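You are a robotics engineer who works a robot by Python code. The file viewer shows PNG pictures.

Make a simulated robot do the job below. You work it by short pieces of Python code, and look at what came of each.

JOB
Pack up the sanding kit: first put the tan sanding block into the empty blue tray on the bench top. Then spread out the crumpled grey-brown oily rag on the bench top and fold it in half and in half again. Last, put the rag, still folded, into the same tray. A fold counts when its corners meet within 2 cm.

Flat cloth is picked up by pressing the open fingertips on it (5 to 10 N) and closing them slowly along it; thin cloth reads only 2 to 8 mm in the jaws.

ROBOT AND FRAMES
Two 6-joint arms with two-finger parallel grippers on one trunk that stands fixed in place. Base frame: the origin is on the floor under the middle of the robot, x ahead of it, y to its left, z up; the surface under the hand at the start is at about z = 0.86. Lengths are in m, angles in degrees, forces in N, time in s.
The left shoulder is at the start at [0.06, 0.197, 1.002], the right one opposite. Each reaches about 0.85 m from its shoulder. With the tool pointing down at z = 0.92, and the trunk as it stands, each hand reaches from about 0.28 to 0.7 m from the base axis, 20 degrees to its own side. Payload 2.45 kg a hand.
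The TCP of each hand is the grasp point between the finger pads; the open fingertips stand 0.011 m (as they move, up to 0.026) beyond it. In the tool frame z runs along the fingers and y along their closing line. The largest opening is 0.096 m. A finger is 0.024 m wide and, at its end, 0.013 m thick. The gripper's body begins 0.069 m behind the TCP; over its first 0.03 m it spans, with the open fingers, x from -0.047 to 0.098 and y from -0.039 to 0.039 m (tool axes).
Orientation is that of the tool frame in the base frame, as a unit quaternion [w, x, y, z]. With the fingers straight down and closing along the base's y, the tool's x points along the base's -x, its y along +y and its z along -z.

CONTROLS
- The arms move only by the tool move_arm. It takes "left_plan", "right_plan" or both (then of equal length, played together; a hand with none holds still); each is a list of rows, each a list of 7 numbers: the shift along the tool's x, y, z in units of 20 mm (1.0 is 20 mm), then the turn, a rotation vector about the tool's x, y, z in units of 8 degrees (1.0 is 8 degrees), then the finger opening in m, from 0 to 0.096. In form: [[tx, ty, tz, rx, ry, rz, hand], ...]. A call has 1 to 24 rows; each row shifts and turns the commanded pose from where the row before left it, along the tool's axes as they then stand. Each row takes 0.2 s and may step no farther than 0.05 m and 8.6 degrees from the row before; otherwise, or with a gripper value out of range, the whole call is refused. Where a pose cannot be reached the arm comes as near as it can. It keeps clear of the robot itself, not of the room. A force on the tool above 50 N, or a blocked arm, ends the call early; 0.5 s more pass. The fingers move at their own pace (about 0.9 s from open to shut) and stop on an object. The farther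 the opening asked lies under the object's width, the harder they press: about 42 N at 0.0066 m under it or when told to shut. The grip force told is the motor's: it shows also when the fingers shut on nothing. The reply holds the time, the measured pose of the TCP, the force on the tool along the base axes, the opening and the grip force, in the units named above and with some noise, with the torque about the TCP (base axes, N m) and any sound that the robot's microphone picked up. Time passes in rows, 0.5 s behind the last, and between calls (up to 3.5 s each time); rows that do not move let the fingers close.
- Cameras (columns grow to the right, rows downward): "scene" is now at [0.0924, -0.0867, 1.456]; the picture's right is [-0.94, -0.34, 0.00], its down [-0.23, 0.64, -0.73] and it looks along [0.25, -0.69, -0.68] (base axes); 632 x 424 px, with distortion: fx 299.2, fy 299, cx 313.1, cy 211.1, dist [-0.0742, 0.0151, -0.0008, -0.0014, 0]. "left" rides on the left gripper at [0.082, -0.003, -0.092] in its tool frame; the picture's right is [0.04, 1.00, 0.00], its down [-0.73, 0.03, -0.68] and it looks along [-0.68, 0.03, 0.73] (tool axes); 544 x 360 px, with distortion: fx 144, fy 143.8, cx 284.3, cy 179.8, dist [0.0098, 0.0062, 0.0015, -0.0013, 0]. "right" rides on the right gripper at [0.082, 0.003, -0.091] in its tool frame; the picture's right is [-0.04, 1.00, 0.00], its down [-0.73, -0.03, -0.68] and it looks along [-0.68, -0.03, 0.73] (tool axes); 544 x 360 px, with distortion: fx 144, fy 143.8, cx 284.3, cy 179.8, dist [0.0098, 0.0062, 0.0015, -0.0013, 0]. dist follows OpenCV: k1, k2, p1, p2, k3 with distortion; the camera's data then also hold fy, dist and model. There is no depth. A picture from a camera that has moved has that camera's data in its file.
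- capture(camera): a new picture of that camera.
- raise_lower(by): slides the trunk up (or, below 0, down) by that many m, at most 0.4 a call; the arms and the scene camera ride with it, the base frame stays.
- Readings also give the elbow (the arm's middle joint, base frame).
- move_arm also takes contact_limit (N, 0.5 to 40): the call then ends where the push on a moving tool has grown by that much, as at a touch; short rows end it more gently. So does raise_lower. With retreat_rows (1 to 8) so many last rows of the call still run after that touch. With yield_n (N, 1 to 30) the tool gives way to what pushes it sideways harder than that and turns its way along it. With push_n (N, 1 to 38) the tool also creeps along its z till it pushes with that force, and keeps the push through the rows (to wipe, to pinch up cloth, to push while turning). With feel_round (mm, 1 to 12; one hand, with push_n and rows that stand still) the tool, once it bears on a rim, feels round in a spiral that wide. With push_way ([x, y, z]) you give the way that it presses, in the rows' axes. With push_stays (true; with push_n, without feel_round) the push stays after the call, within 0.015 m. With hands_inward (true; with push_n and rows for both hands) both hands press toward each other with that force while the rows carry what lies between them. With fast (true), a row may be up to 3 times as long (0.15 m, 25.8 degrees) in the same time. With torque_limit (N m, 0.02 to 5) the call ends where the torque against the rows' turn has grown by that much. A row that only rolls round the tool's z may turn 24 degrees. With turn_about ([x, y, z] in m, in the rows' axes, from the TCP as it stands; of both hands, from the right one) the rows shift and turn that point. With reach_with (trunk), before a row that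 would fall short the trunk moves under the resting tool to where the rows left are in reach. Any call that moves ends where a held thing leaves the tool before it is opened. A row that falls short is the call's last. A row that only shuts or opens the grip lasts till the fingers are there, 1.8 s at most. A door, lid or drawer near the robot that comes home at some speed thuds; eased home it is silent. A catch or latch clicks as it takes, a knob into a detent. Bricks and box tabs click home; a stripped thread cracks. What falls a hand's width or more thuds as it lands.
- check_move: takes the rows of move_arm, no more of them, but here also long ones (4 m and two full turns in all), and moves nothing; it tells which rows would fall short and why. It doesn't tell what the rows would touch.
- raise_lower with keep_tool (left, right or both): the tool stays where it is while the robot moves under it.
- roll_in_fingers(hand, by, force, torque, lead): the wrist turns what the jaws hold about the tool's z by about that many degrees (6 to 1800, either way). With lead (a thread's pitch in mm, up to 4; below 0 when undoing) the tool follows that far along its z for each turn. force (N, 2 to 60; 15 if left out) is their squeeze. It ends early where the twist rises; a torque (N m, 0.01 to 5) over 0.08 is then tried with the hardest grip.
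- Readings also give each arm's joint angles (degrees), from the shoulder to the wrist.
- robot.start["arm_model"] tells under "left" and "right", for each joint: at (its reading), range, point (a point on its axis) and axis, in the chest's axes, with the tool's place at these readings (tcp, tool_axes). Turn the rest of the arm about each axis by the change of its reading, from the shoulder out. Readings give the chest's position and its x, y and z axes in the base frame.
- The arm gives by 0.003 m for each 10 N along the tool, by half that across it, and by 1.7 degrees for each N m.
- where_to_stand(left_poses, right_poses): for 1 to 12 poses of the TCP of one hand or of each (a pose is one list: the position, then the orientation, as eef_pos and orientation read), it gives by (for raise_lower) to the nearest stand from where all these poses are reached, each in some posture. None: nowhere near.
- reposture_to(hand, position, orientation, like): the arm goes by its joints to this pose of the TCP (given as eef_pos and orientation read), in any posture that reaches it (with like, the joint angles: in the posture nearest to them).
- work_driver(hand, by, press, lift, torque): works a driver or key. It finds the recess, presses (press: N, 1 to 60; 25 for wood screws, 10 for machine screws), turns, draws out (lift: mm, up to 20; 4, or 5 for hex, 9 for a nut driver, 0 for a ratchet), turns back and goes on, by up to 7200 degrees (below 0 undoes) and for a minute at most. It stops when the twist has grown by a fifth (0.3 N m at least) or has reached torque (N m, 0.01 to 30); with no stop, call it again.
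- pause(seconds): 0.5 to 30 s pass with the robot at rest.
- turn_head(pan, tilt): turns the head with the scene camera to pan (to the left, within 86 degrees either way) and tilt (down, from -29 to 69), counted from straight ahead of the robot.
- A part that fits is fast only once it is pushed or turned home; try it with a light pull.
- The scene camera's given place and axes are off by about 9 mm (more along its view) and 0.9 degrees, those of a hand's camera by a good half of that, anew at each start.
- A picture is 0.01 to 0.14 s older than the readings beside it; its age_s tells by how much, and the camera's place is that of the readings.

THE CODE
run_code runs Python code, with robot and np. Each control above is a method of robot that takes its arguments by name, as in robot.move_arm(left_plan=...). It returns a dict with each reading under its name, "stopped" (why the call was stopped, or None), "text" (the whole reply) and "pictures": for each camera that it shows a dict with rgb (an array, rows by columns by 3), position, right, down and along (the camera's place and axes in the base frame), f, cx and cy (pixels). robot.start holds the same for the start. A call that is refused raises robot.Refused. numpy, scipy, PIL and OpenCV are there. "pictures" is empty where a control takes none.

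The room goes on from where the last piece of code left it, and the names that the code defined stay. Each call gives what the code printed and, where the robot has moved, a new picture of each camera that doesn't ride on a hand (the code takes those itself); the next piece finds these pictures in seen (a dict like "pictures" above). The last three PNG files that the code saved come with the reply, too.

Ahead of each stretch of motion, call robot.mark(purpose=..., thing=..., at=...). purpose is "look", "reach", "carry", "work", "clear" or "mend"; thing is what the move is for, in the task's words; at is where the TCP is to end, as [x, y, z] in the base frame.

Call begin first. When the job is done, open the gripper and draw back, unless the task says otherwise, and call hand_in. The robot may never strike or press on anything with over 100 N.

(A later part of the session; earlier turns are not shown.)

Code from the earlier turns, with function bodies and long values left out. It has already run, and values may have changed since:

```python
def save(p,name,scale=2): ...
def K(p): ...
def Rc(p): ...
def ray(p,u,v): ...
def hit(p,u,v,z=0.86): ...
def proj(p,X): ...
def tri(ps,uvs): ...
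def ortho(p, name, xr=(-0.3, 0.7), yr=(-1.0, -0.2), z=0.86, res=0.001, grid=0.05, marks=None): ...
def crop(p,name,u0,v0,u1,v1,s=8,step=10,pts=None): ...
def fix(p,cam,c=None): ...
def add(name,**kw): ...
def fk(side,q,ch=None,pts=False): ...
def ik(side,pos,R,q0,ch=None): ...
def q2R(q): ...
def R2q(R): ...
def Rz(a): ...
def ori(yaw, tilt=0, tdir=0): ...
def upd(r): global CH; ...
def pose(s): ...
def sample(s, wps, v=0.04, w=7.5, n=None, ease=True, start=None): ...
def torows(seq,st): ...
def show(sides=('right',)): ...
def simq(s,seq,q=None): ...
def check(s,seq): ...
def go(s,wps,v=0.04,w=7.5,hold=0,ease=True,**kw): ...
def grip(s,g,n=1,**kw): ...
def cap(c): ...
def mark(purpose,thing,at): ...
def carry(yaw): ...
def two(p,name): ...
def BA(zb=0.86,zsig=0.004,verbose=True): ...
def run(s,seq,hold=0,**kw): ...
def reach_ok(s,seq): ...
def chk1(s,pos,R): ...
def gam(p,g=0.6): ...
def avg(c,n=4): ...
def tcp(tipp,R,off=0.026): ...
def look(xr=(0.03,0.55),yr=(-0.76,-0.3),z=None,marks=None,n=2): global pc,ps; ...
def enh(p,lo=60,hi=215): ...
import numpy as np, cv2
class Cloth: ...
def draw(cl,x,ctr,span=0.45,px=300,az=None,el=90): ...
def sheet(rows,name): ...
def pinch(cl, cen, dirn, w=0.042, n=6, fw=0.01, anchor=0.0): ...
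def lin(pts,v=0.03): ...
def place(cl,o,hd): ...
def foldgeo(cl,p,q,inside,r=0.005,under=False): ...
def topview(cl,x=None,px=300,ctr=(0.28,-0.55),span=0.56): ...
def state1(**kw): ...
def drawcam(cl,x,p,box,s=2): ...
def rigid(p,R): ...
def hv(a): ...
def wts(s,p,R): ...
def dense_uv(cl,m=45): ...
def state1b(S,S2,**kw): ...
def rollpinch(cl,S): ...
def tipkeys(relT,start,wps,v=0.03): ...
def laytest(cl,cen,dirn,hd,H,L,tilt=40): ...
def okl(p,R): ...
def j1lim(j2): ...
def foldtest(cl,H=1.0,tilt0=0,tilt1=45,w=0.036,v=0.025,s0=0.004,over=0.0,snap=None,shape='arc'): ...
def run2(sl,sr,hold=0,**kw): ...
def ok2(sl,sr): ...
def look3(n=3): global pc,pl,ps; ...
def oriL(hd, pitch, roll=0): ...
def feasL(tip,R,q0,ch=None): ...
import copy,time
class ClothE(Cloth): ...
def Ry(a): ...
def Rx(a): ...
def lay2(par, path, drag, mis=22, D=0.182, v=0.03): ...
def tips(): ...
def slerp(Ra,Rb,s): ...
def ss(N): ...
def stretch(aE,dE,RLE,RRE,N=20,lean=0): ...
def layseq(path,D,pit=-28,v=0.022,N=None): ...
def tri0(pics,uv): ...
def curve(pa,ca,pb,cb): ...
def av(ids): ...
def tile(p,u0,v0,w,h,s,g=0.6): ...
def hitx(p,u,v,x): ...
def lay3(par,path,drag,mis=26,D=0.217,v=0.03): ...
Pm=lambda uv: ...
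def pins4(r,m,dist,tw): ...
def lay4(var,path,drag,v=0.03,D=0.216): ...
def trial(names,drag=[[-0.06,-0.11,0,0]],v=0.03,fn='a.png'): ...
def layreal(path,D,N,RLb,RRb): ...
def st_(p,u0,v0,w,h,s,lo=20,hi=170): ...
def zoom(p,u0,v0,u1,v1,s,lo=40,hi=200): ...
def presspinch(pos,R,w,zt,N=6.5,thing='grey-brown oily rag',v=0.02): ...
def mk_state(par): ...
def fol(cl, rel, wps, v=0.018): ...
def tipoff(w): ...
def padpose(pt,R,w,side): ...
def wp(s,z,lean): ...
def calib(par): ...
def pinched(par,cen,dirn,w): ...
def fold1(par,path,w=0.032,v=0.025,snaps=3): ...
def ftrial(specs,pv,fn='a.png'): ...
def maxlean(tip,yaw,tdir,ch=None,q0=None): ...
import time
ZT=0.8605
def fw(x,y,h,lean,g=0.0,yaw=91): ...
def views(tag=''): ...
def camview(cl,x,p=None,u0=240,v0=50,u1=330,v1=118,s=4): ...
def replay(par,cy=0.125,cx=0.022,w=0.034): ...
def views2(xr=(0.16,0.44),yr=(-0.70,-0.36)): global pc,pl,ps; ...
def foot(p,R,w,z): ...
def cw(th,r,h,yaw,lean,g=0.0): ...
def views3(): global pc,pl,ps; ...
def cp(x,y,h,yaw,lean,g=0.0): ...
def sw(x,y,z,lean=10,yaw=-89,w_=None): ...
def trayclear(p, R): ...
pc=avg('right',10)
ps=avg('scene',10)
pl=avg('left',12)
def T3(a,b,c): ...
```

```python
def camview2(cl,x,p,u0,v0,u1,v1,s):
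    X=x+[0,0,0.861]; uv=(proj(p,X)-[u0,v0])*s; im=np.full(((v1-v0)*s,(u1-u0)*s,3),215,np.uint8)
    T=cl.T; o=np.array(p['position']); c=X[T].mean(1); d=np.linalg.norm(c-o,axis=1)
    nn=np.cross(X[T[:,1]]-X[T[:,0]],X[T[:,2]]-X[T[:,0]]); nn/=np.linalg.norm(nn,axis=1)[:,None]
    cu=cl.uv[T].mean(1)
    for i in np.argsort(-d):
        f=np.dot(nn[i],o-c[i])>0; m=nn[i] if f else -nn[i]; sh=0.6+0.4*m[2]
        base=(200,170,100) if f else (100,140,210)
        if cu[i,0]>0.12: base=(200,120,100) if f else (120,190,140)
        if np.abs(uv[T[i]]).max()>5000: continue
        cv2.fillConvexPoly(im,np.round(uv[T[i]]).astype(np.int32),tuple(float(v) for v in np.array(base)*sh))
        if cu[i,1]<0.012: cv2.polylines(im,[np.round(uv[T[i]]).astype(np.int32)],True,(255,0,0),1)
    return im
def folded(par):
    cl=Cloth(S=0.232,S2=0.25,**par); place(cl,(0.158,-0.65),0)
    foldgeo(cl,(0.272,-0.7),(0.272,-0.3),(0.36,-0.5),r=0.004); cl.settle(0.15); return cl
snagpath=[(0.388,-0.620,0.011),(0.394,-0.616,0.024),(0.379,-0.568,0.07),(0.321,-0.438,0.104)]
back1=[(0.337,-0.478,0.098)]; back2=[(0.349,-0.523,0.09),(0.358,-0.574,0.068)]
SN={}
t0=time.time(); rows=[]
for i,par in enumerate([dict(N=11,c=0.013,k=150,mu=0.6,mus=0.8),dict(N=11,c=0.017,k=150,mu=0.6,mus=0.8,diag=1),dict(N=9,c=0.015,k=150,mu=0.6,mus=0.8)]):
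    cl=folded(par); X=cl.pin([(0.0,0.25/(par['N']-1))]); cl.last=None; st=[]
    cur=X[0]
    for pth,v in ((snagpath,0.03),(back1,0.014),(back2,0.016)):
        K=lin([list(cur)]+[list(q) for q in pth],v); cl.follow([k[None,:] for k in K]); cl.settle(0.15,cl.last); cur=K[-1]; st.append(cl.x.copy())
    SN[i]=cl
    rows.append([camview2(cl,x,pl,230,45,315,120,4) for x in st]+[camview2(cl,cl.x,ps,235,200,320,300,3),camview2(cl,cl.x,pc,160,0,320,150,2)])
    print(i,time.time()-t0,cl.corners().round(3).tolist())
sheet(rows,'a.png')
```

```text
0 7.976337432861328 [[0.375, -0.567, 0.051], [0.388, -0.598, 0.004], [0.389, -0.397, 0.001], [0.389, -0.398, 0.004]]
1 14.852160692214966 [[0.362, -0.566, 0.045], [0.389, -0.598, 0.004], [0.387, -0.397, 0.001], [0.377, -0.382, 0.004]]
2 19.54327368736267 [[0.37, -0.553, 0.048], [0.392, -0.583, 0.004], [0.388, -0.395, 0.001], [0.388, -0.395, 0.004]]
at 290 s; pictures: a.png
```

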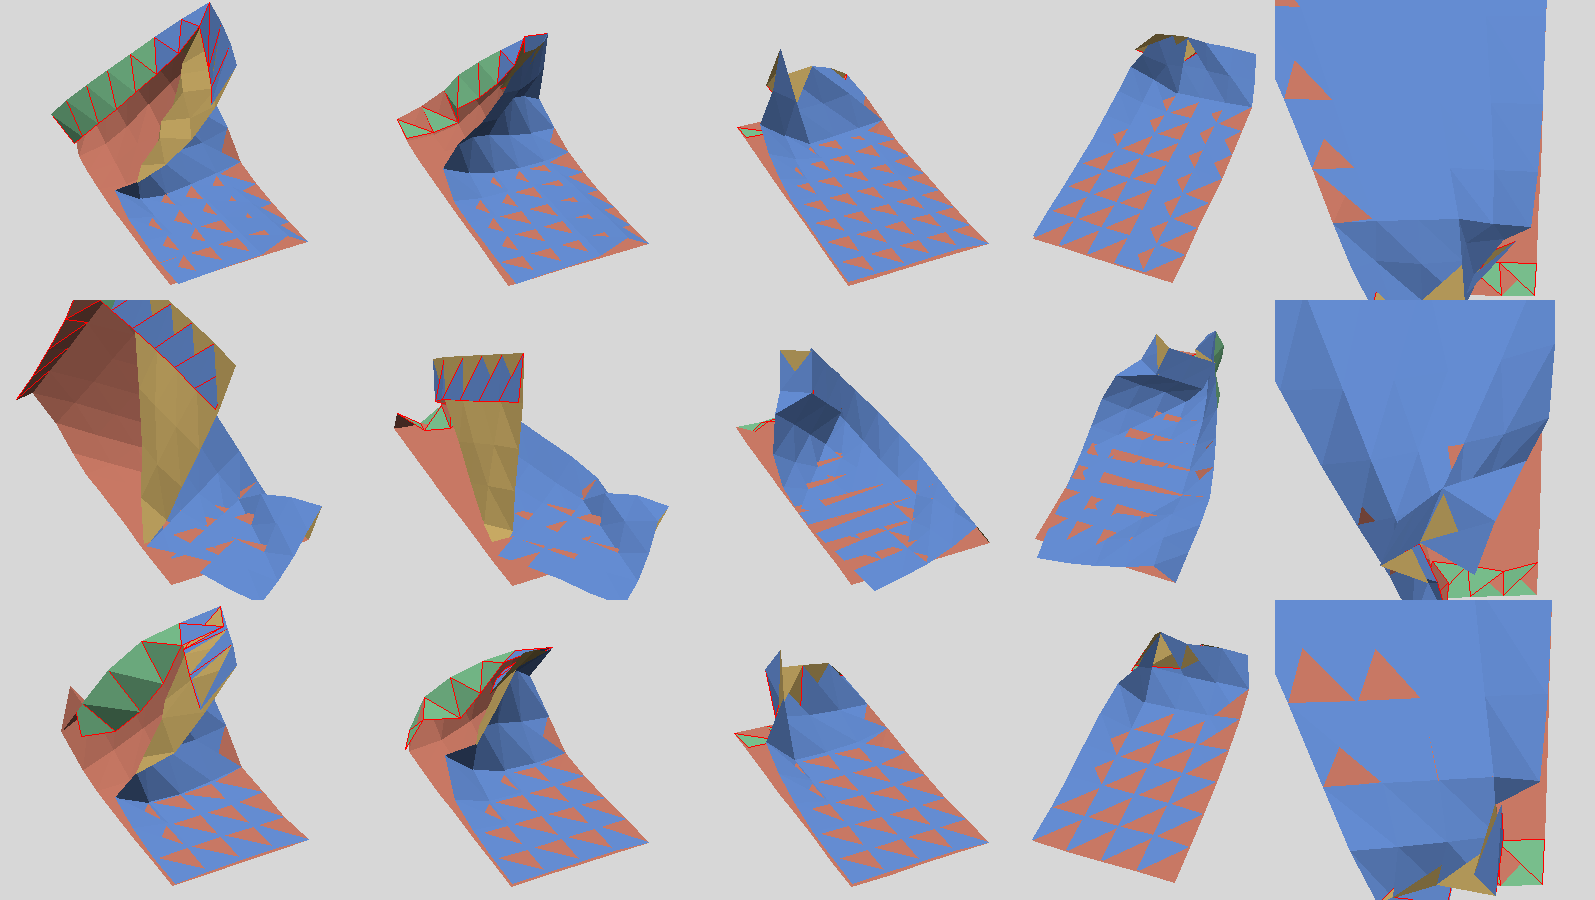

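```python
def sg(x,y,h,yaw,w_,lean=0):
    R=ori(yaw,lean,yaw-90); return (np.array([x,y,ZT+h])-R@np.array([0.012,-w_/2,tipoff(w_)]),R,w_)
wps=[sg(0.347,-0.51,0.094,-100,0.03),sg(0.343,-0.445,0.088,-120,0.024),sg(0.362,-0.425,0.055,-135,0.018)]
seq=sample('right',wps,v=0.022)
print(len(seq),reach_ok('right',seq),simq('right',seq)[-1].round())
mark('mend','grey-brown oily rag',sg(0.383,-0.425,0.012,-145,0.012)[0])
r=run('right',seq)
def views4():
    global pc,ps,pl
    pc=avg('right',4); crop(gam(pc,0.6),'c.png',140,0,420,240,s=4,step=10)
    pl=avg('left',6); crop(gam(pl,0.6),'b.png',230,45,320,122,s=11,step=5)
    ps=avg('scene',4); crop(gam(ps,0.6),'a.png',230,200,335,300,s=9,step=5)
views4()
```

```text
10 True [ 30.   7.   0. 110. -21.  55. 116.   0.]
right p [ 0.3594 -0.441   0.9401] z [-0.  0. -1.] y [ 0.71 -0.7  -0.  ] F [-0.1, 0.2, -0.4] w 0.0175 gf 0.0 q [30.0, 6.7, 0.0, 109.4, -21.2, 55.7, 115.6]
t 292.2 stopped None chest z 1.0007 ["right joints allow a turn about the tool's z of: [50.0, -280.0]"]
at 292 s; pictures: scene, c.png, b.png, a.png
```

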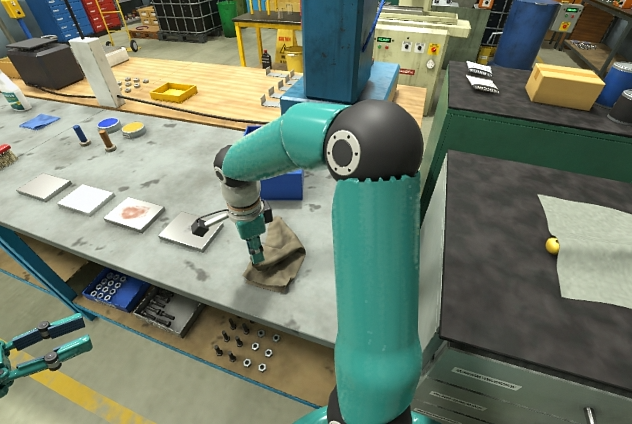

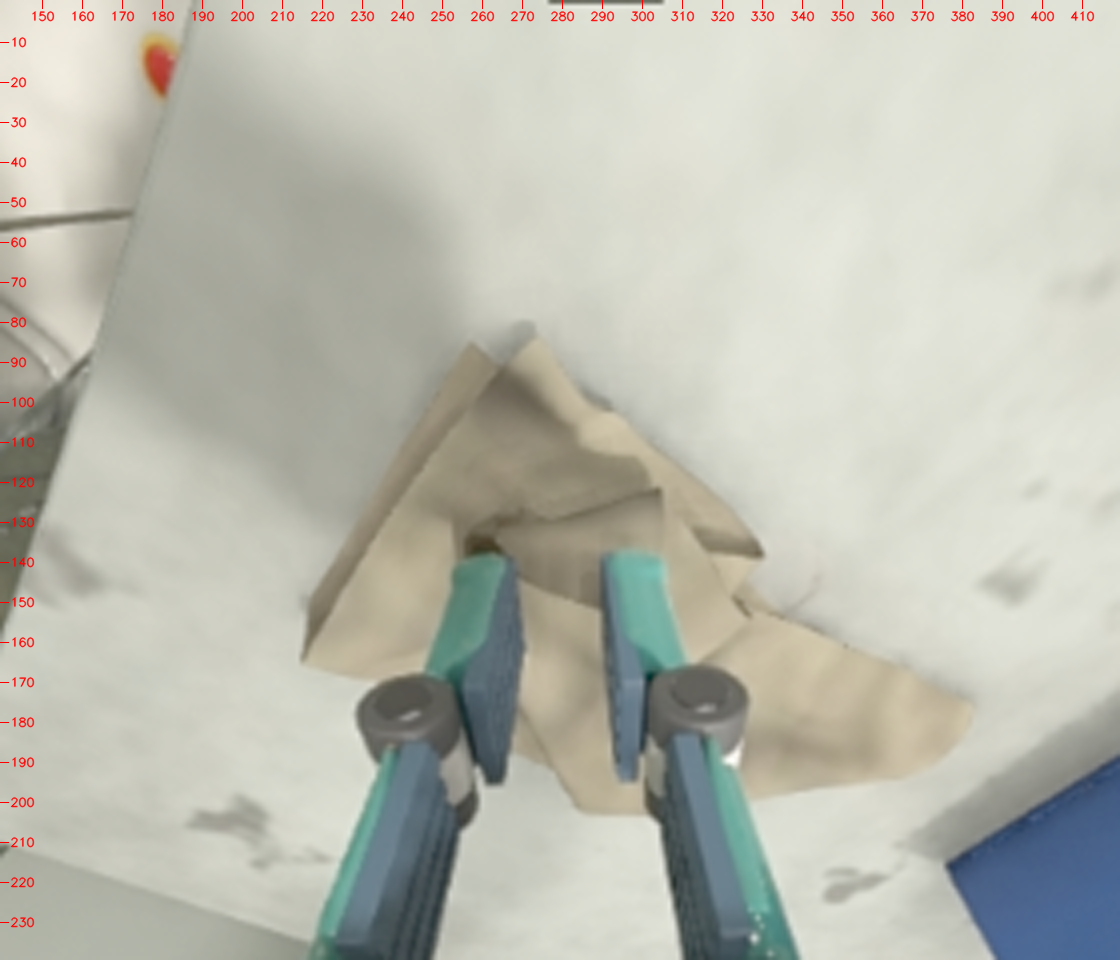

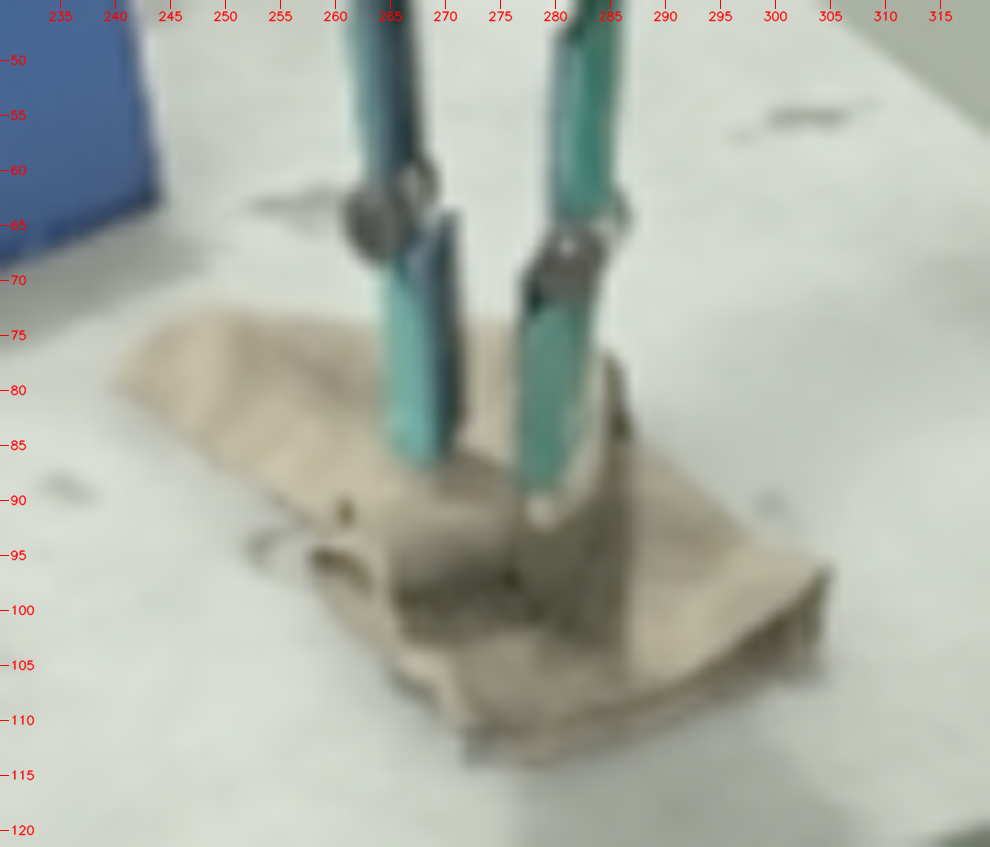

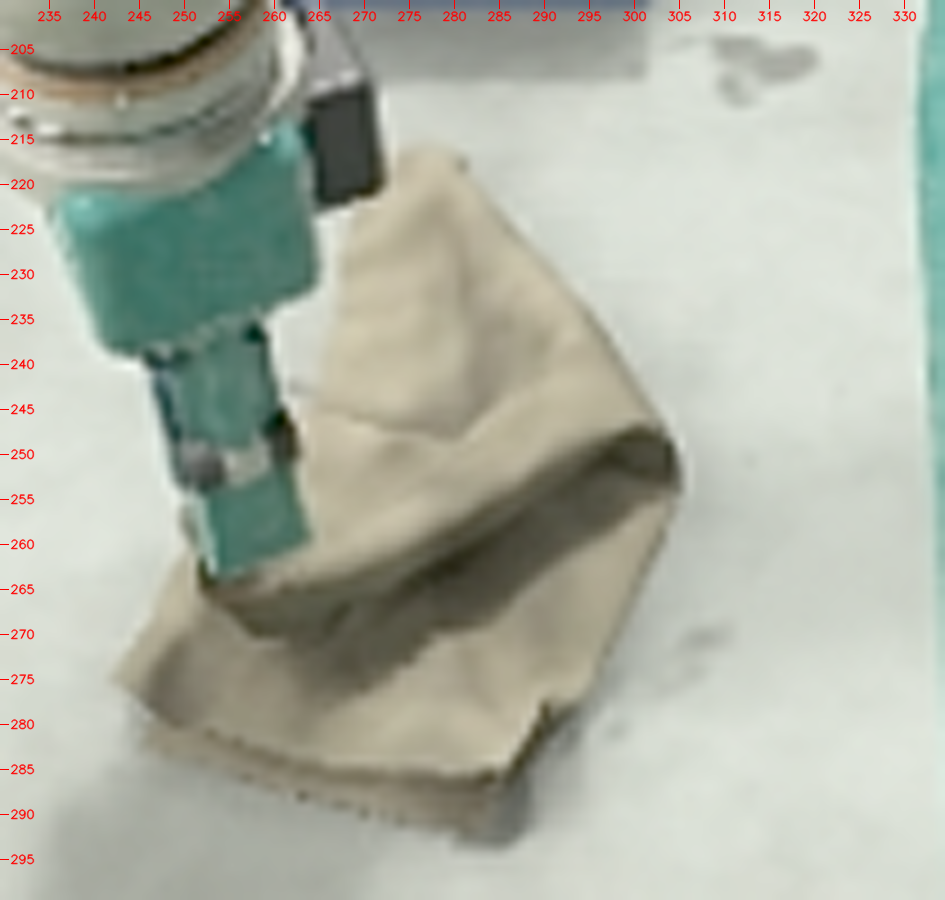

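```python
def arc(p0,p1,h,n):
    t=np.linspace(0,1,n+1)[1:]; s=(1-np.cos(np.pi*t))/2
    return np.array(p0)[None,:]*(1-s)[:,None]+np.array(p1)[None,:]*s[:,None]+np.outer(np.sin(np.pi*t)*h,[0,0,1])
def mkstate(par):
    cl=folded(par); vs=0.25/(par['N']-1)
    X=cl.pin([(0.0,vs),(0.122,0.0),(0.232,0.0)]); cl.last=None; n=12
    Ks=np.stack([arc(X[0],(0.345,-0.44,0.075),0.05,n),arc(X[1],(0.378,-0.50,0.02),0.07,n),arc(X[2],(0.405,-0.603,0.006),0.025,n)],1)
    cl.follow(list(Ks)); cl.settle(0.1,cl.last)
    X=cl.pin([(0.0,vs)]); cl.last=None
    K=lin([list(X[0]),[0.362,-0.425,0.055]],0.015); cl.follow([k[None,:] for k in K]); cl.settle(0.2,cl.last)
    return cl
MV=[dict(N=11,c=0.012,k=150,mu=0.5,mus=0.8),dict(N=11,c=0.015,k=150,mu=0.5,mus=0.8,diag=1),dict(N=9,c=0.014,k=150,mu=0.5,mus=0.8,diag=2),dict(N=13,c=0.012,k=150,mu=0.5,mus=0.8)]
def tv(cl,x=None,px=300,ctr=(0.29,-0.54),span=0.38):
    x=cl.x if x is None else x; im=np.full((px,px,3),215,np.uint8)
    uv=np.stack([px/2-(x[:,0]-ctr[0])/span*px,px/2+(x[:,1]-ctr[1])/span*px],1)
    # z-buffer render from above
    zb=np.full((px,px),-1.0); cu=cl.uv[cl.T].mean(1)
    for i,t in enumerate(cl.T):
        a,b,c=uv[t]; n=np.cross(x[t[1]]-x[t[0]],x[t[2]]-x[t[0]]); n/=np.linalg.norm(n); f=n[2]>0
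        base=((200,170,100) if f else (100,140,210)) if cu[i,0]<0.12 else ((200,120,100) if f else (120,190,140))
        u0,v0=np.clip(np.floor(uv[t].min(0)).astype(int),0,px-1); u1,v1=np.clip(np.ceil(uv[t].max(0)).astype(int),0,px-1)
        U,V=np.meshgrid(np.arange(u0,u1+1),np.arange(v0,v1+1)); d=(b[1]-c[1])*(a[0]-c[0])+(c[0]-b[0])*(a[1]-c[1])
        if abs(d)<1e-6: continue
        l1=((b[1]-c[1])*(U-c[0])+(c[0]-b[0])*(V-c[1]))/d; l2=((c[1]-a[1])*(U-c[0])+(a[0]-c[0])*(V-c[1]))/d; l3=1-l1-l2
        z=l1*x[t[0],2]+l2*x[t[1],2]+l3*x[t[2],2]; m=(l1>=0)&(l2>=0)&(l3>=0)&(z>zb[V,U])
        zb[V[m],U[m]]=z[m]; im[V[m],U[m]]=np.clip(np.array(base)[None,:]*((0.55+0.4*abs(n[2]))+z[m][:,None]*4),0,255)
    N=int(round(np.sqrt(cl.n))); I=np.where(cl.uv[:,1]<1e-6)[0]; I=I[np.argsort(cl.uv[I,0])]
    cv2.polylines(im,[np.round(uv[I]).astype(np.int32)],False,(255,0,0),1)
    for nm,q in zip('ABCD',[(0,0),(0.232,0),(0.232,0.25),(0,0.25)]):
        j=np.argmin(np.linalg.norm(cl.uv-q,axis=1)); cv2.putText(im,nm,(int(uv[j,0])-4,int(uv[j,1])+4),0,0.4,(0,0,0),1,cv2.LINE_AA)
    cv2.rectangle(im,(0,0),(px-1,px-1),(255,255,255)); return im
t0=time.time(); MS={}; rows=[]
for i,par in enumerate(MV):
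    cl=mkstate(par); MS[i]=cl
    rows.append([camview2(cl,cl.x,pl,230,45,320,120,4),camview2(cl,cl.x,ps,230,200,335,300,3),tv(cl)]); print(i,time.time()-t0,cl.corners().round(3).tolist())
sheet([rows[0]+rows[1][:1],rows[1]+rows[1][:1],rows[2]+rows[1][:1],rows[3]+rows[1][:1]],'a.png')
```

```text
0 5.443135738372803 [[0.358, -0.43, 0.031], [0.409, -0.564, 0.002], [0.382, -0.364, 0.001], [0.36, -0.378, 0.004]]
1 11.37431526184082 [[0.371, -0.42, 0.032], [0.402, -0.602, 0.011], [0.394, -0.373, 0.001], [0.348, -0.327, 0.001]]
2 14.91836404800415 [[0.343, -0.441, 0.036], [0.417, -0.565, 0.006], [0.358, -0.362, 0.001], [0.264, -0.34, 0.001]]
3 24.534431219100952 [[0.361, -0.428, 0.034], [0.406, -0.581, 0.001], [0.372, -0.36, 0.001], [0.353, -0.345, 0.001]]
at 292 s; pictures: a.png
```

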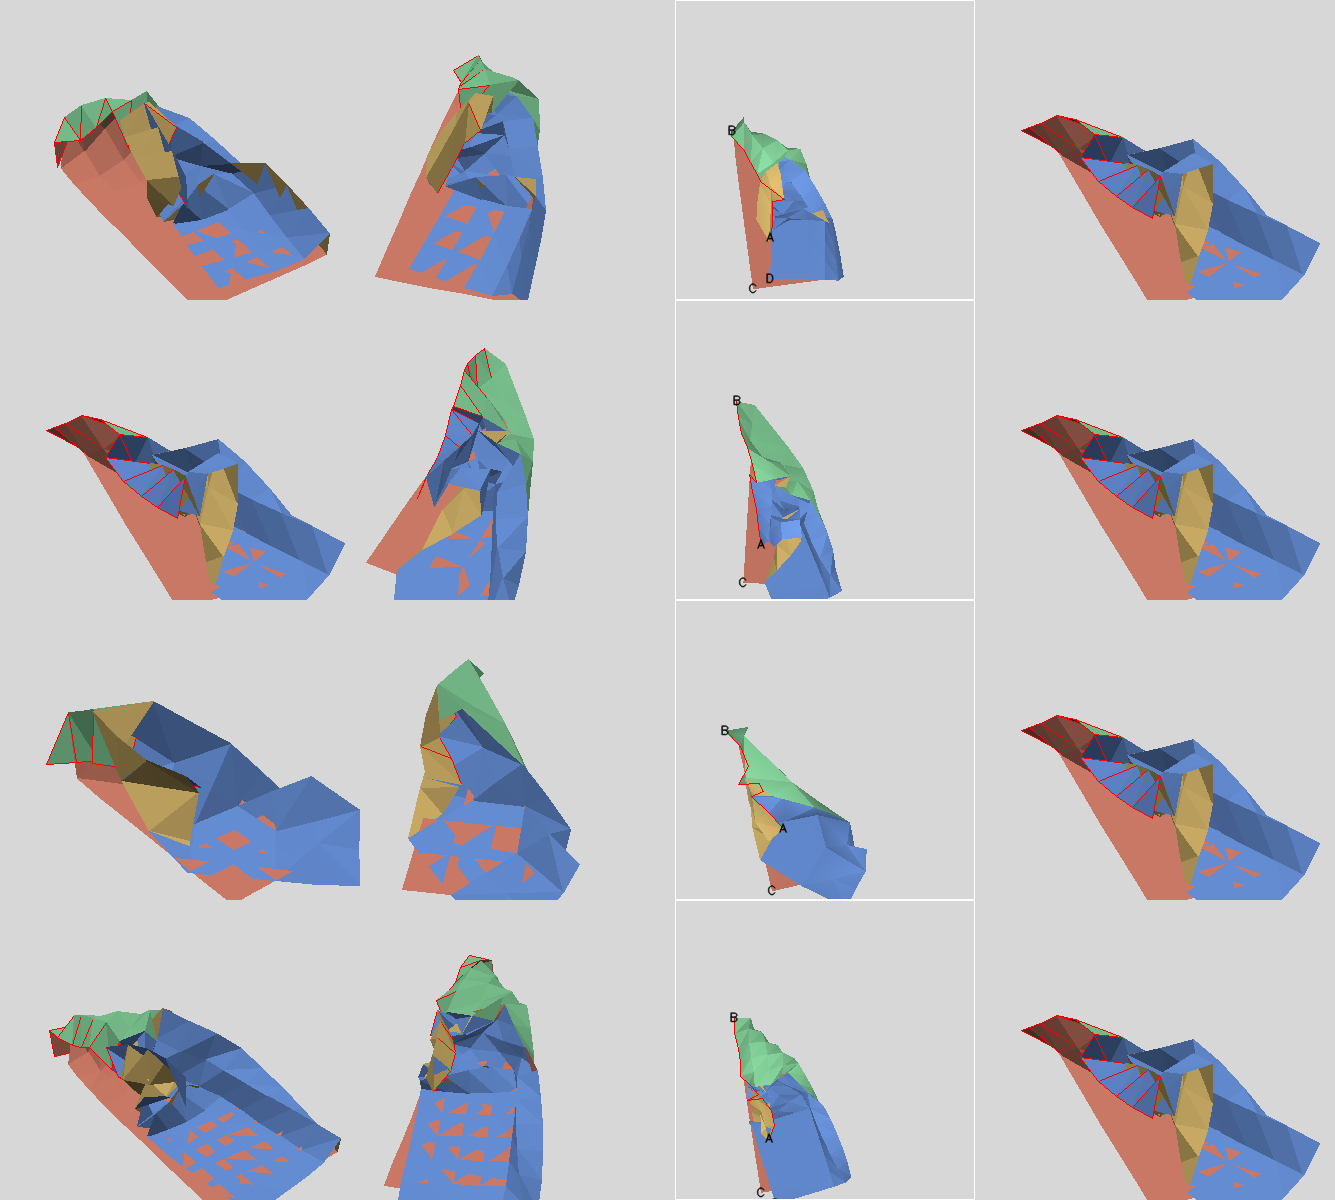

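```python
MV=[dict(N=11,c=0.012,k=25,mu=1.0,mus=0.8),dict(N=11,c=0.015,k=15,mu=1.0,mus=0.8,diag=1),dict(N=11,c=0.014,k=60,kd=1.0,mu=1.0,mus=0.8,diag=2)]
t0=time.time(); MS={}; rows=[]
def carrysim(cl,paths,v=0.02):
    cl=copy.deepcopy(cl); cur=cl.last[0]; st=[]
    for pth in paths:
        K=lin([list(cur)]+[list(q) for q in pth],v); cl.follow([k[None,:] for k in K]); cl.settle(0.1,cl.last); cur=K[-1]; st.append(cl.x.copy())
    return cl,st
R1=[[(0.32,-0.49,0.10),(0.27,-0.58,0.11)],[(0.235,-0.64,0.10)],[(0.30,-0.635,0.095),(0.36,-0.625,0.055),(0.385,-0.62,0.012)]]
for i,par in enumerate(MV):
    cl=mkstate(par); MS[i]=cl
    c2,st=carrysim(cl,R1)
    rows.append([camview2(cl,cl.x,pl,230,45,320,120,4),tv(cl)]+[tv(c2,x) for x in st]); print(i,time.time()-t0,c2.corners().round(3).tolist())
sheet(rows,'a.png')
```

```text
0 13.955782890319824 [[0.367, -0.637, 0.008], [0.37, -0.593, 0.015], [0.384, -0.399, 0.001], [0.258, -0.458, 0.018]]
1 27.816320657730103 [[0.387, -0.643, 0.003], [0.384, -0.652, 0.001], [0.384, -0.401, 0.001], [0.298, -0.427, 0.004]]
2 40.95966172218323 [[0.379, -0.642, 0.001], [0.397, -0.551, 0.004], [0.388, -0.4, 0.001], [0.284, -0.461, 0.005]]
at 292 s; pictures: a.png
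```

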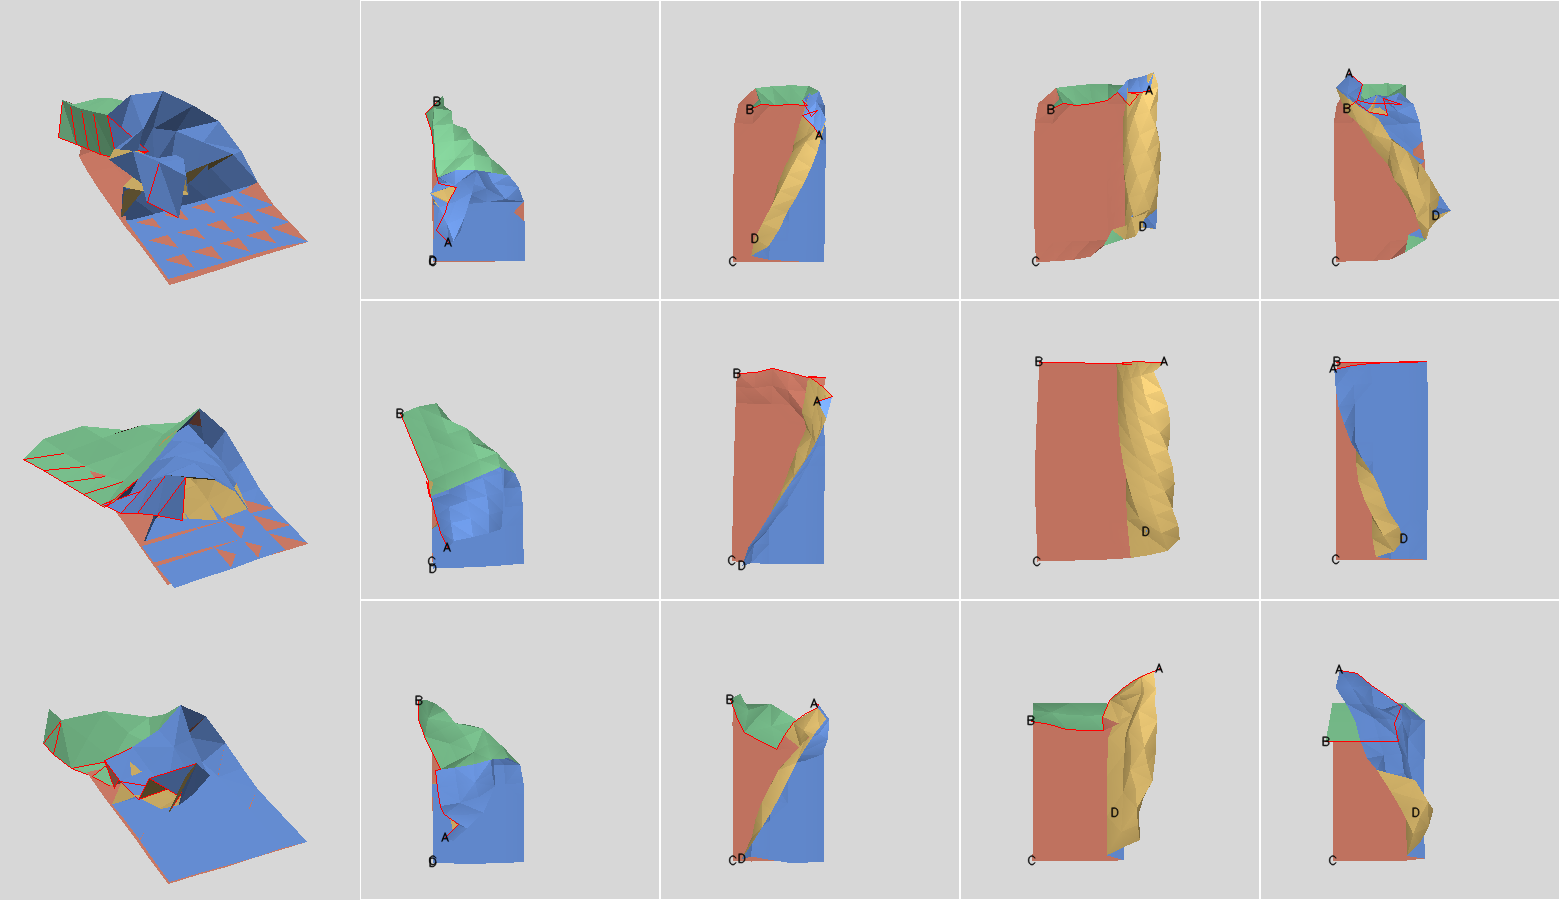

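```python
t0=time.time(); rows=[]
home=[(0.33,-0.615,0.085),(0.37,-0.62,0.04),(0.385,-0.62,0.012)]
opts={'a':[[(0.325,-0.49,0.115),(0.30,-0.575,0.12)],home],'b':[[(0.31,-0.49,0.11),(0.265,-0.565,0.11)],home],'c':[[(0.32,-0.49,0.115),(0.29,-0.57,0.125),(0.295,-0.615,0.115)],home]}
for i in range(3):
    row=[]
    for nm,pp in opts.items():
        c2,st=carrysim(MS[i],pp); row+=[tv(c2,x,px=260,span=0.34) for x in st]; print(i,nm,round(time.time()-t0),c2.corners().round(3).tolist())
    rows.append(row)
sheet(rows,'a.png')
```

```text
0 a 6 [[0.372, -0.608, -0.001], [0.357, -0.592, 0.005], [0.389, -0.4, 0.001], [0.389, -0.403, 0.004]]
0 b 13 [[0.382, -0.595, 0.008], [0.361, -0.592, 0.005], [0.388, -0.4, 0.001], [0.366, -0.426, 0.004]]
0 c 18 [[0.364, -0.613, 0.003], [0.36, -0.592, 0.004], [0.388, -0.399, 0.001], [0.403, -0.458, 0.001]]
1 a 25 [[0.366, -0.622, 0.0], [0.404, -0.529, 0.004], [0.39, -0.399, 0.001], [0.39, -0.398, 0.004]]
1 b 31 [[0.374, -0.6, 0.023], [0.401, -0.521, 0.005], [0.39, -0.399, 0.001], [0.39, -0.398, 0.004]]
1 c 38 [[0.378, -0.641, 0.001], [0.39, -0.621, 0.001], [0.39, -0.4, 0.001], [0.39, -0.403, 0.004]]
2 a 43 [[0.374, -0.64, 0.001], [0.402, -0.604, 0.001], [0.39, -0.4, 0.001], [0.389, -0.411, 0.004]]
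2 b 49 [[0.38, -0.642, 0.001], [0.4, -0.58, 0.004], [0.39, -0.4, 0.001], [0.389, -0.415, 0.004]]
2 c 54 [[0.381, -0.642, 0.001], [0.401, -0.565, 0.002], [0.391, -0.4, 0.001], [0.343, -0.416, 0.007]]
at 292 s; pictures: a.png
```

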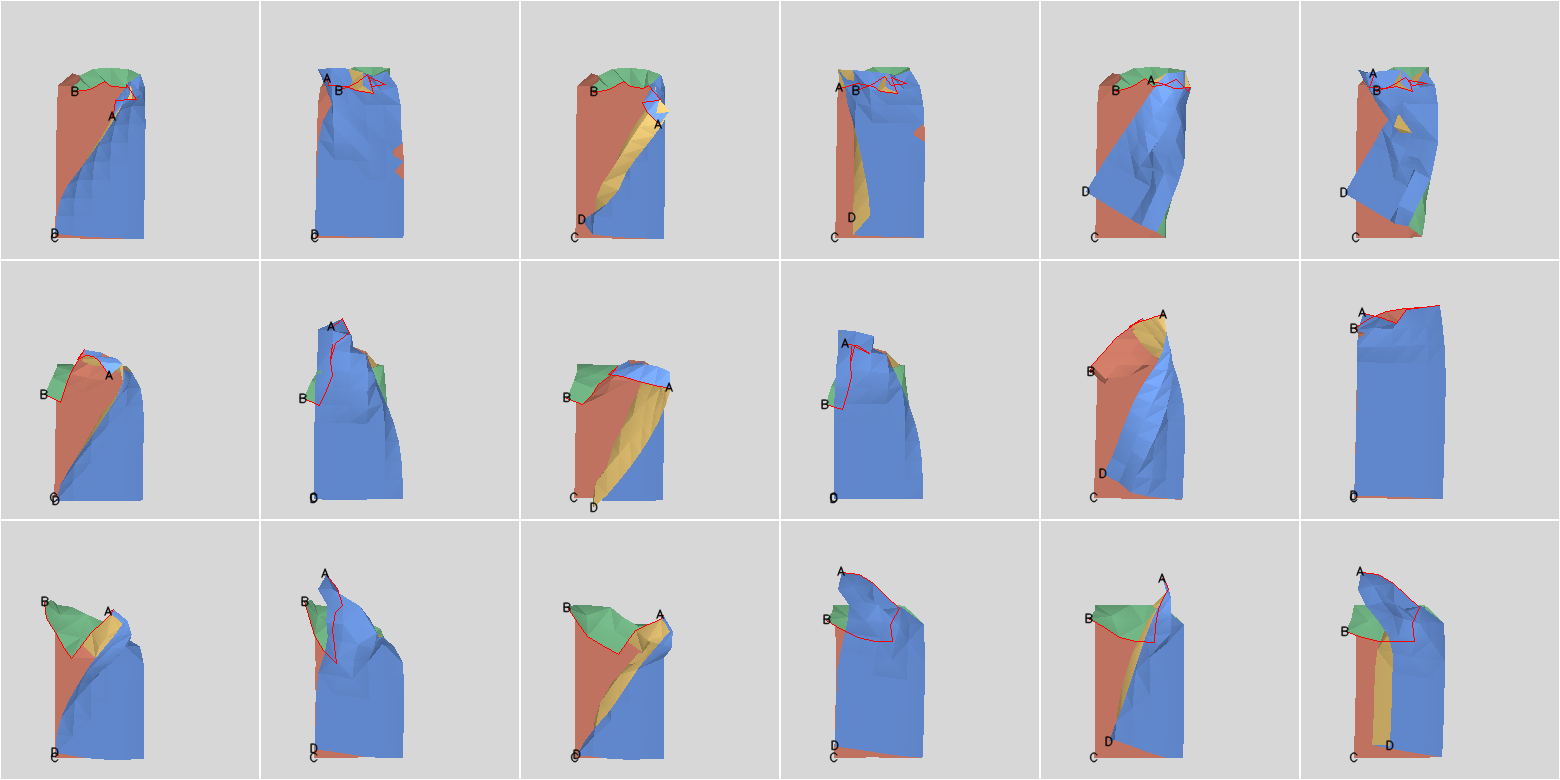

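```python
wps=[sg(0.335,-0.465,0.098,-133,0.018),sg(0.30,-0.525,0.118,-130,0.018),sg(0.275,-0.575,0.115,-128,0.018)]
seq=sample('right',wps,v=0.018)
print(len(seq),reach_ok('right',seq),simq('right',seq)[-1].round())
mark('mend','grey-brown oily rag',seq[-1][0])
r=run('right',seq)
def views4():
    global pc,ps,pl
    pc=avg('right',4); crop(gam(pc,0.6),'c.png',140,0,440,240,s=4,step=10)
    pl=avg('left',6); crop(gam(pl,0.6),'b.png',230,30,330,122,s=10,step=5)
    ps=avg('scene',4); crop(gam(ps,0.6),'a.png',230,185,355,300,s=8,step=5)
views4()
```

```text
13 True [ 54.   7.   0.  87. -12.  70.  77.   0.]
right p [ 0.2749 -0.5886  1.    ] z [ 0.  0. -1.] y [ 0.79 -0.62  0.  ] F [0.1, 0.0, 0.4] w 0.0175 gf 0.1 q [53.7, 6.9, 0.0, 87.4, -12.4, 69.9, 76.9]
t 295.0 stopped None chest z 1.0007 ["right joints allow a turn about the tool's z of: [90.0, -250.0]"]
at 295 s; pictures: scene, c.png, b.png, a.png
```

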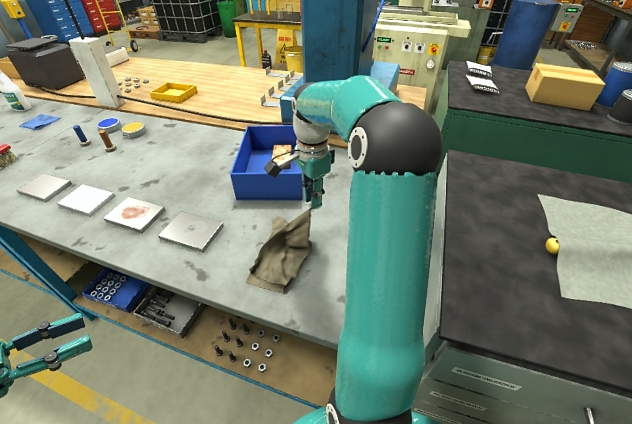

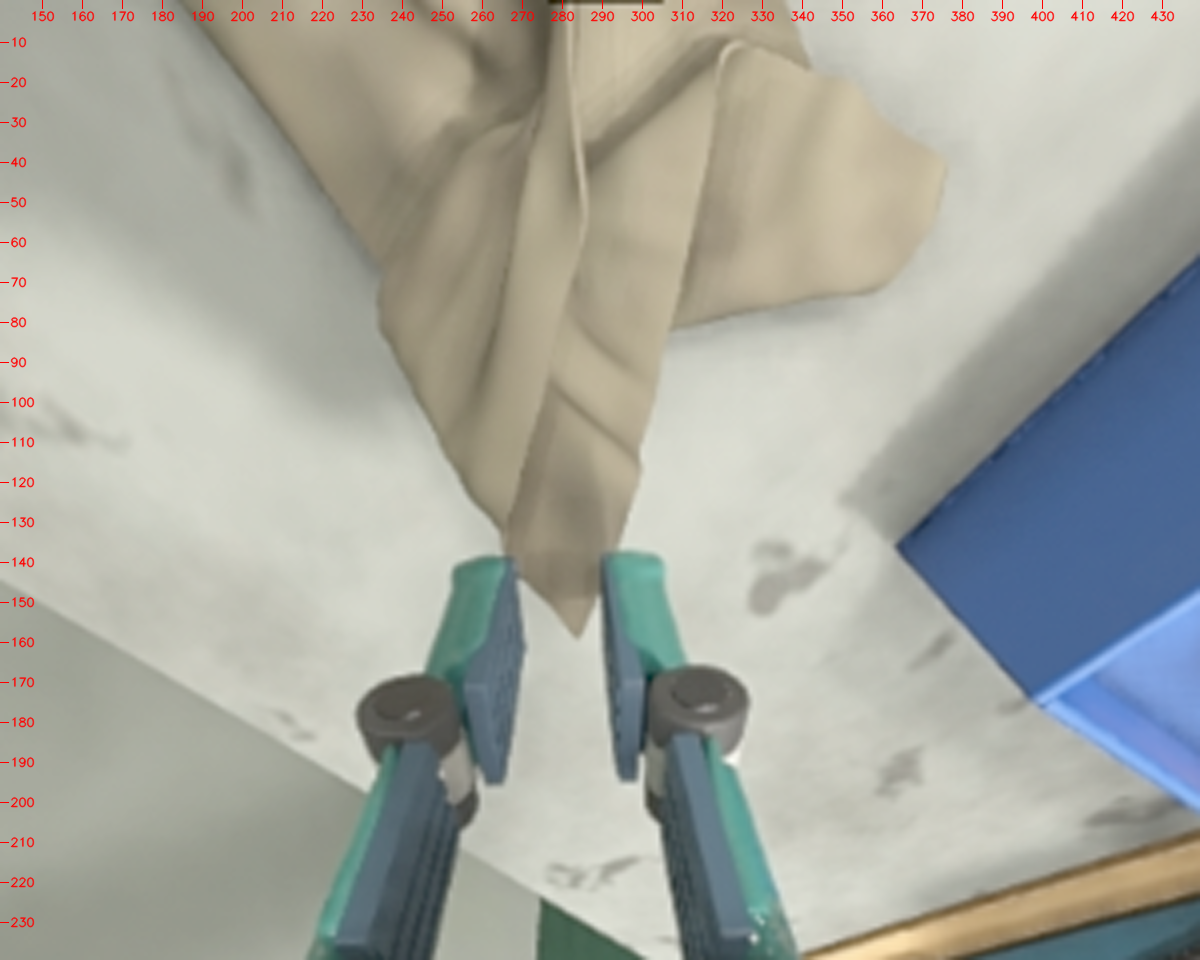

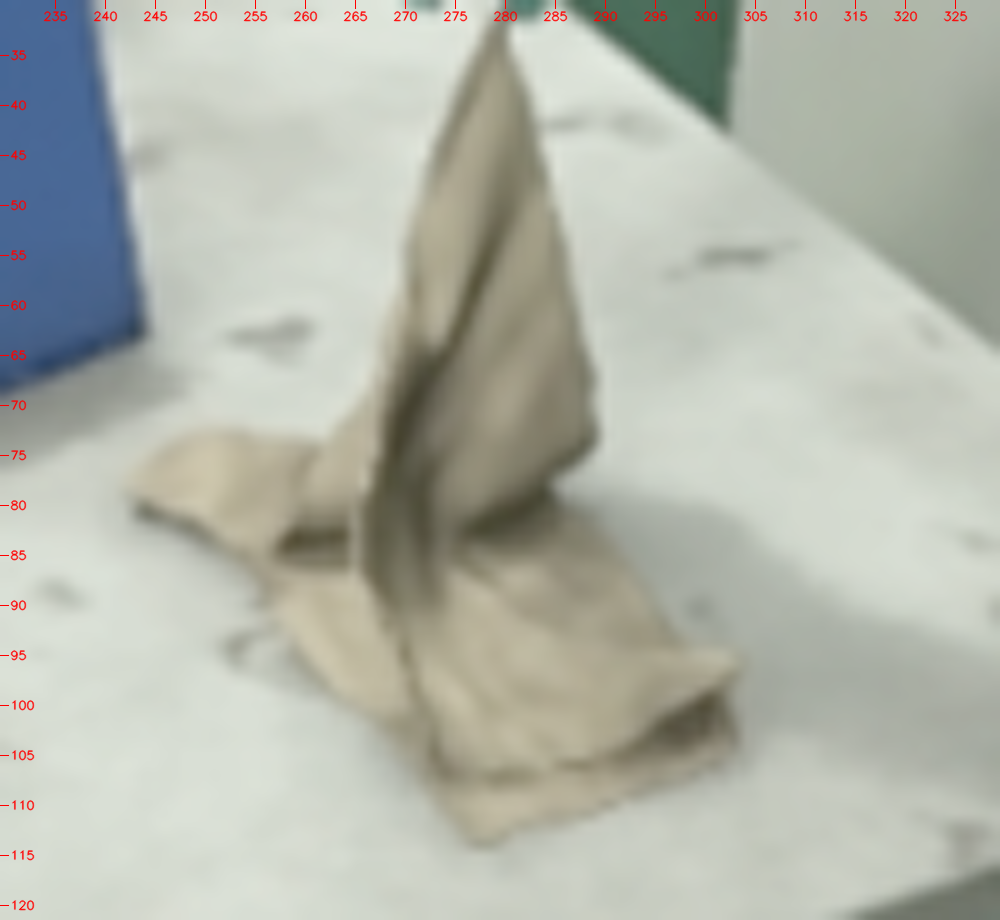

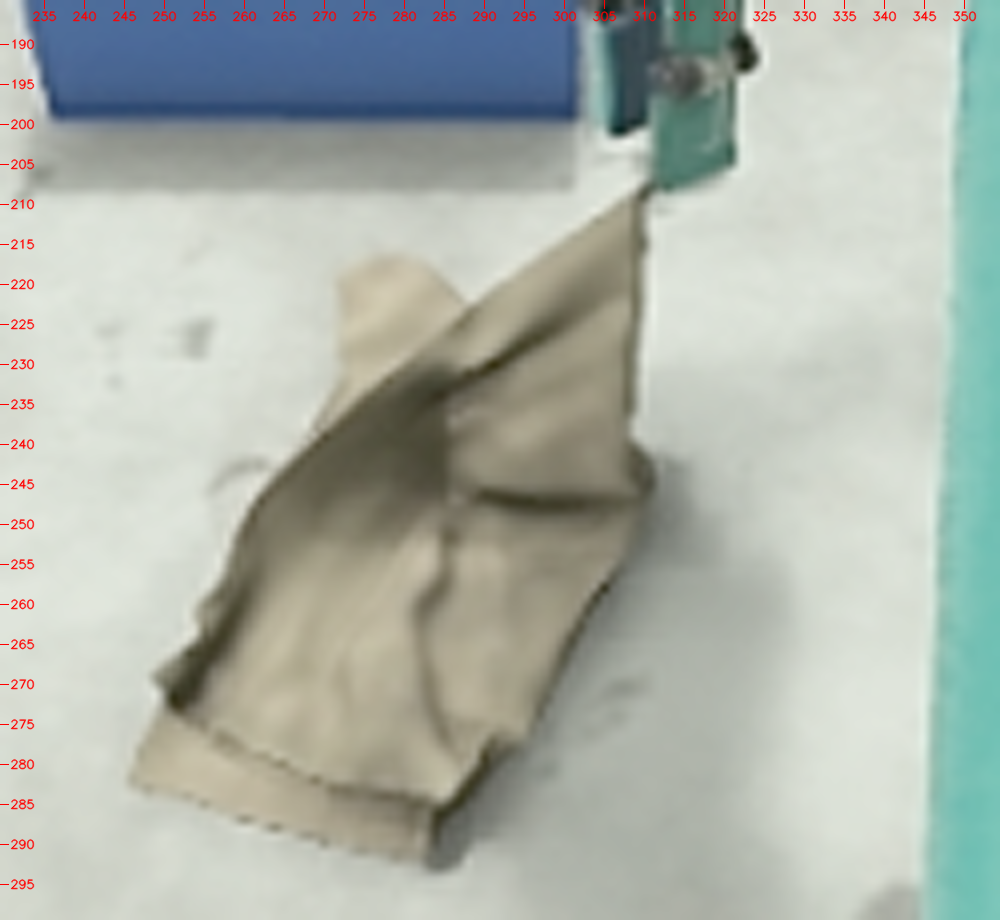

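```python
wps=[sg(0.255,-0.615,0.108,-128,0.018),sg(0.24,-0.65,0.092,-128,0.018)]
seq=sample('right',wps,v=0.016)
print(len(seq),reach_ok('right',seq),simq('right',seq)[-1].round())
mark('mend','grey-brown oily rag',seq[-1][0])
r=run('right',seq)
views4()
```

```text
7 True [64. 16.  0. 74. -9. 72. 65.  0.]
right p [ 0.2397 -0.6636  0.9775] z [ 0.  0. -1.] y [ 0.79 -0.62  0.  ] F [-1.1, 0.7, -0.4] w 0.0175 gf 0.1 q [64.1, 16.0, 0.0, 74.0, -9.1, 72.0, 65.3]
t 296.9 stopped None chest z 1.0007 ["right joints allow a turn about the tool's z of: [100.0, -230.0]"]
at 297 s; pictures: scene, c.png, b.png, a.png
```

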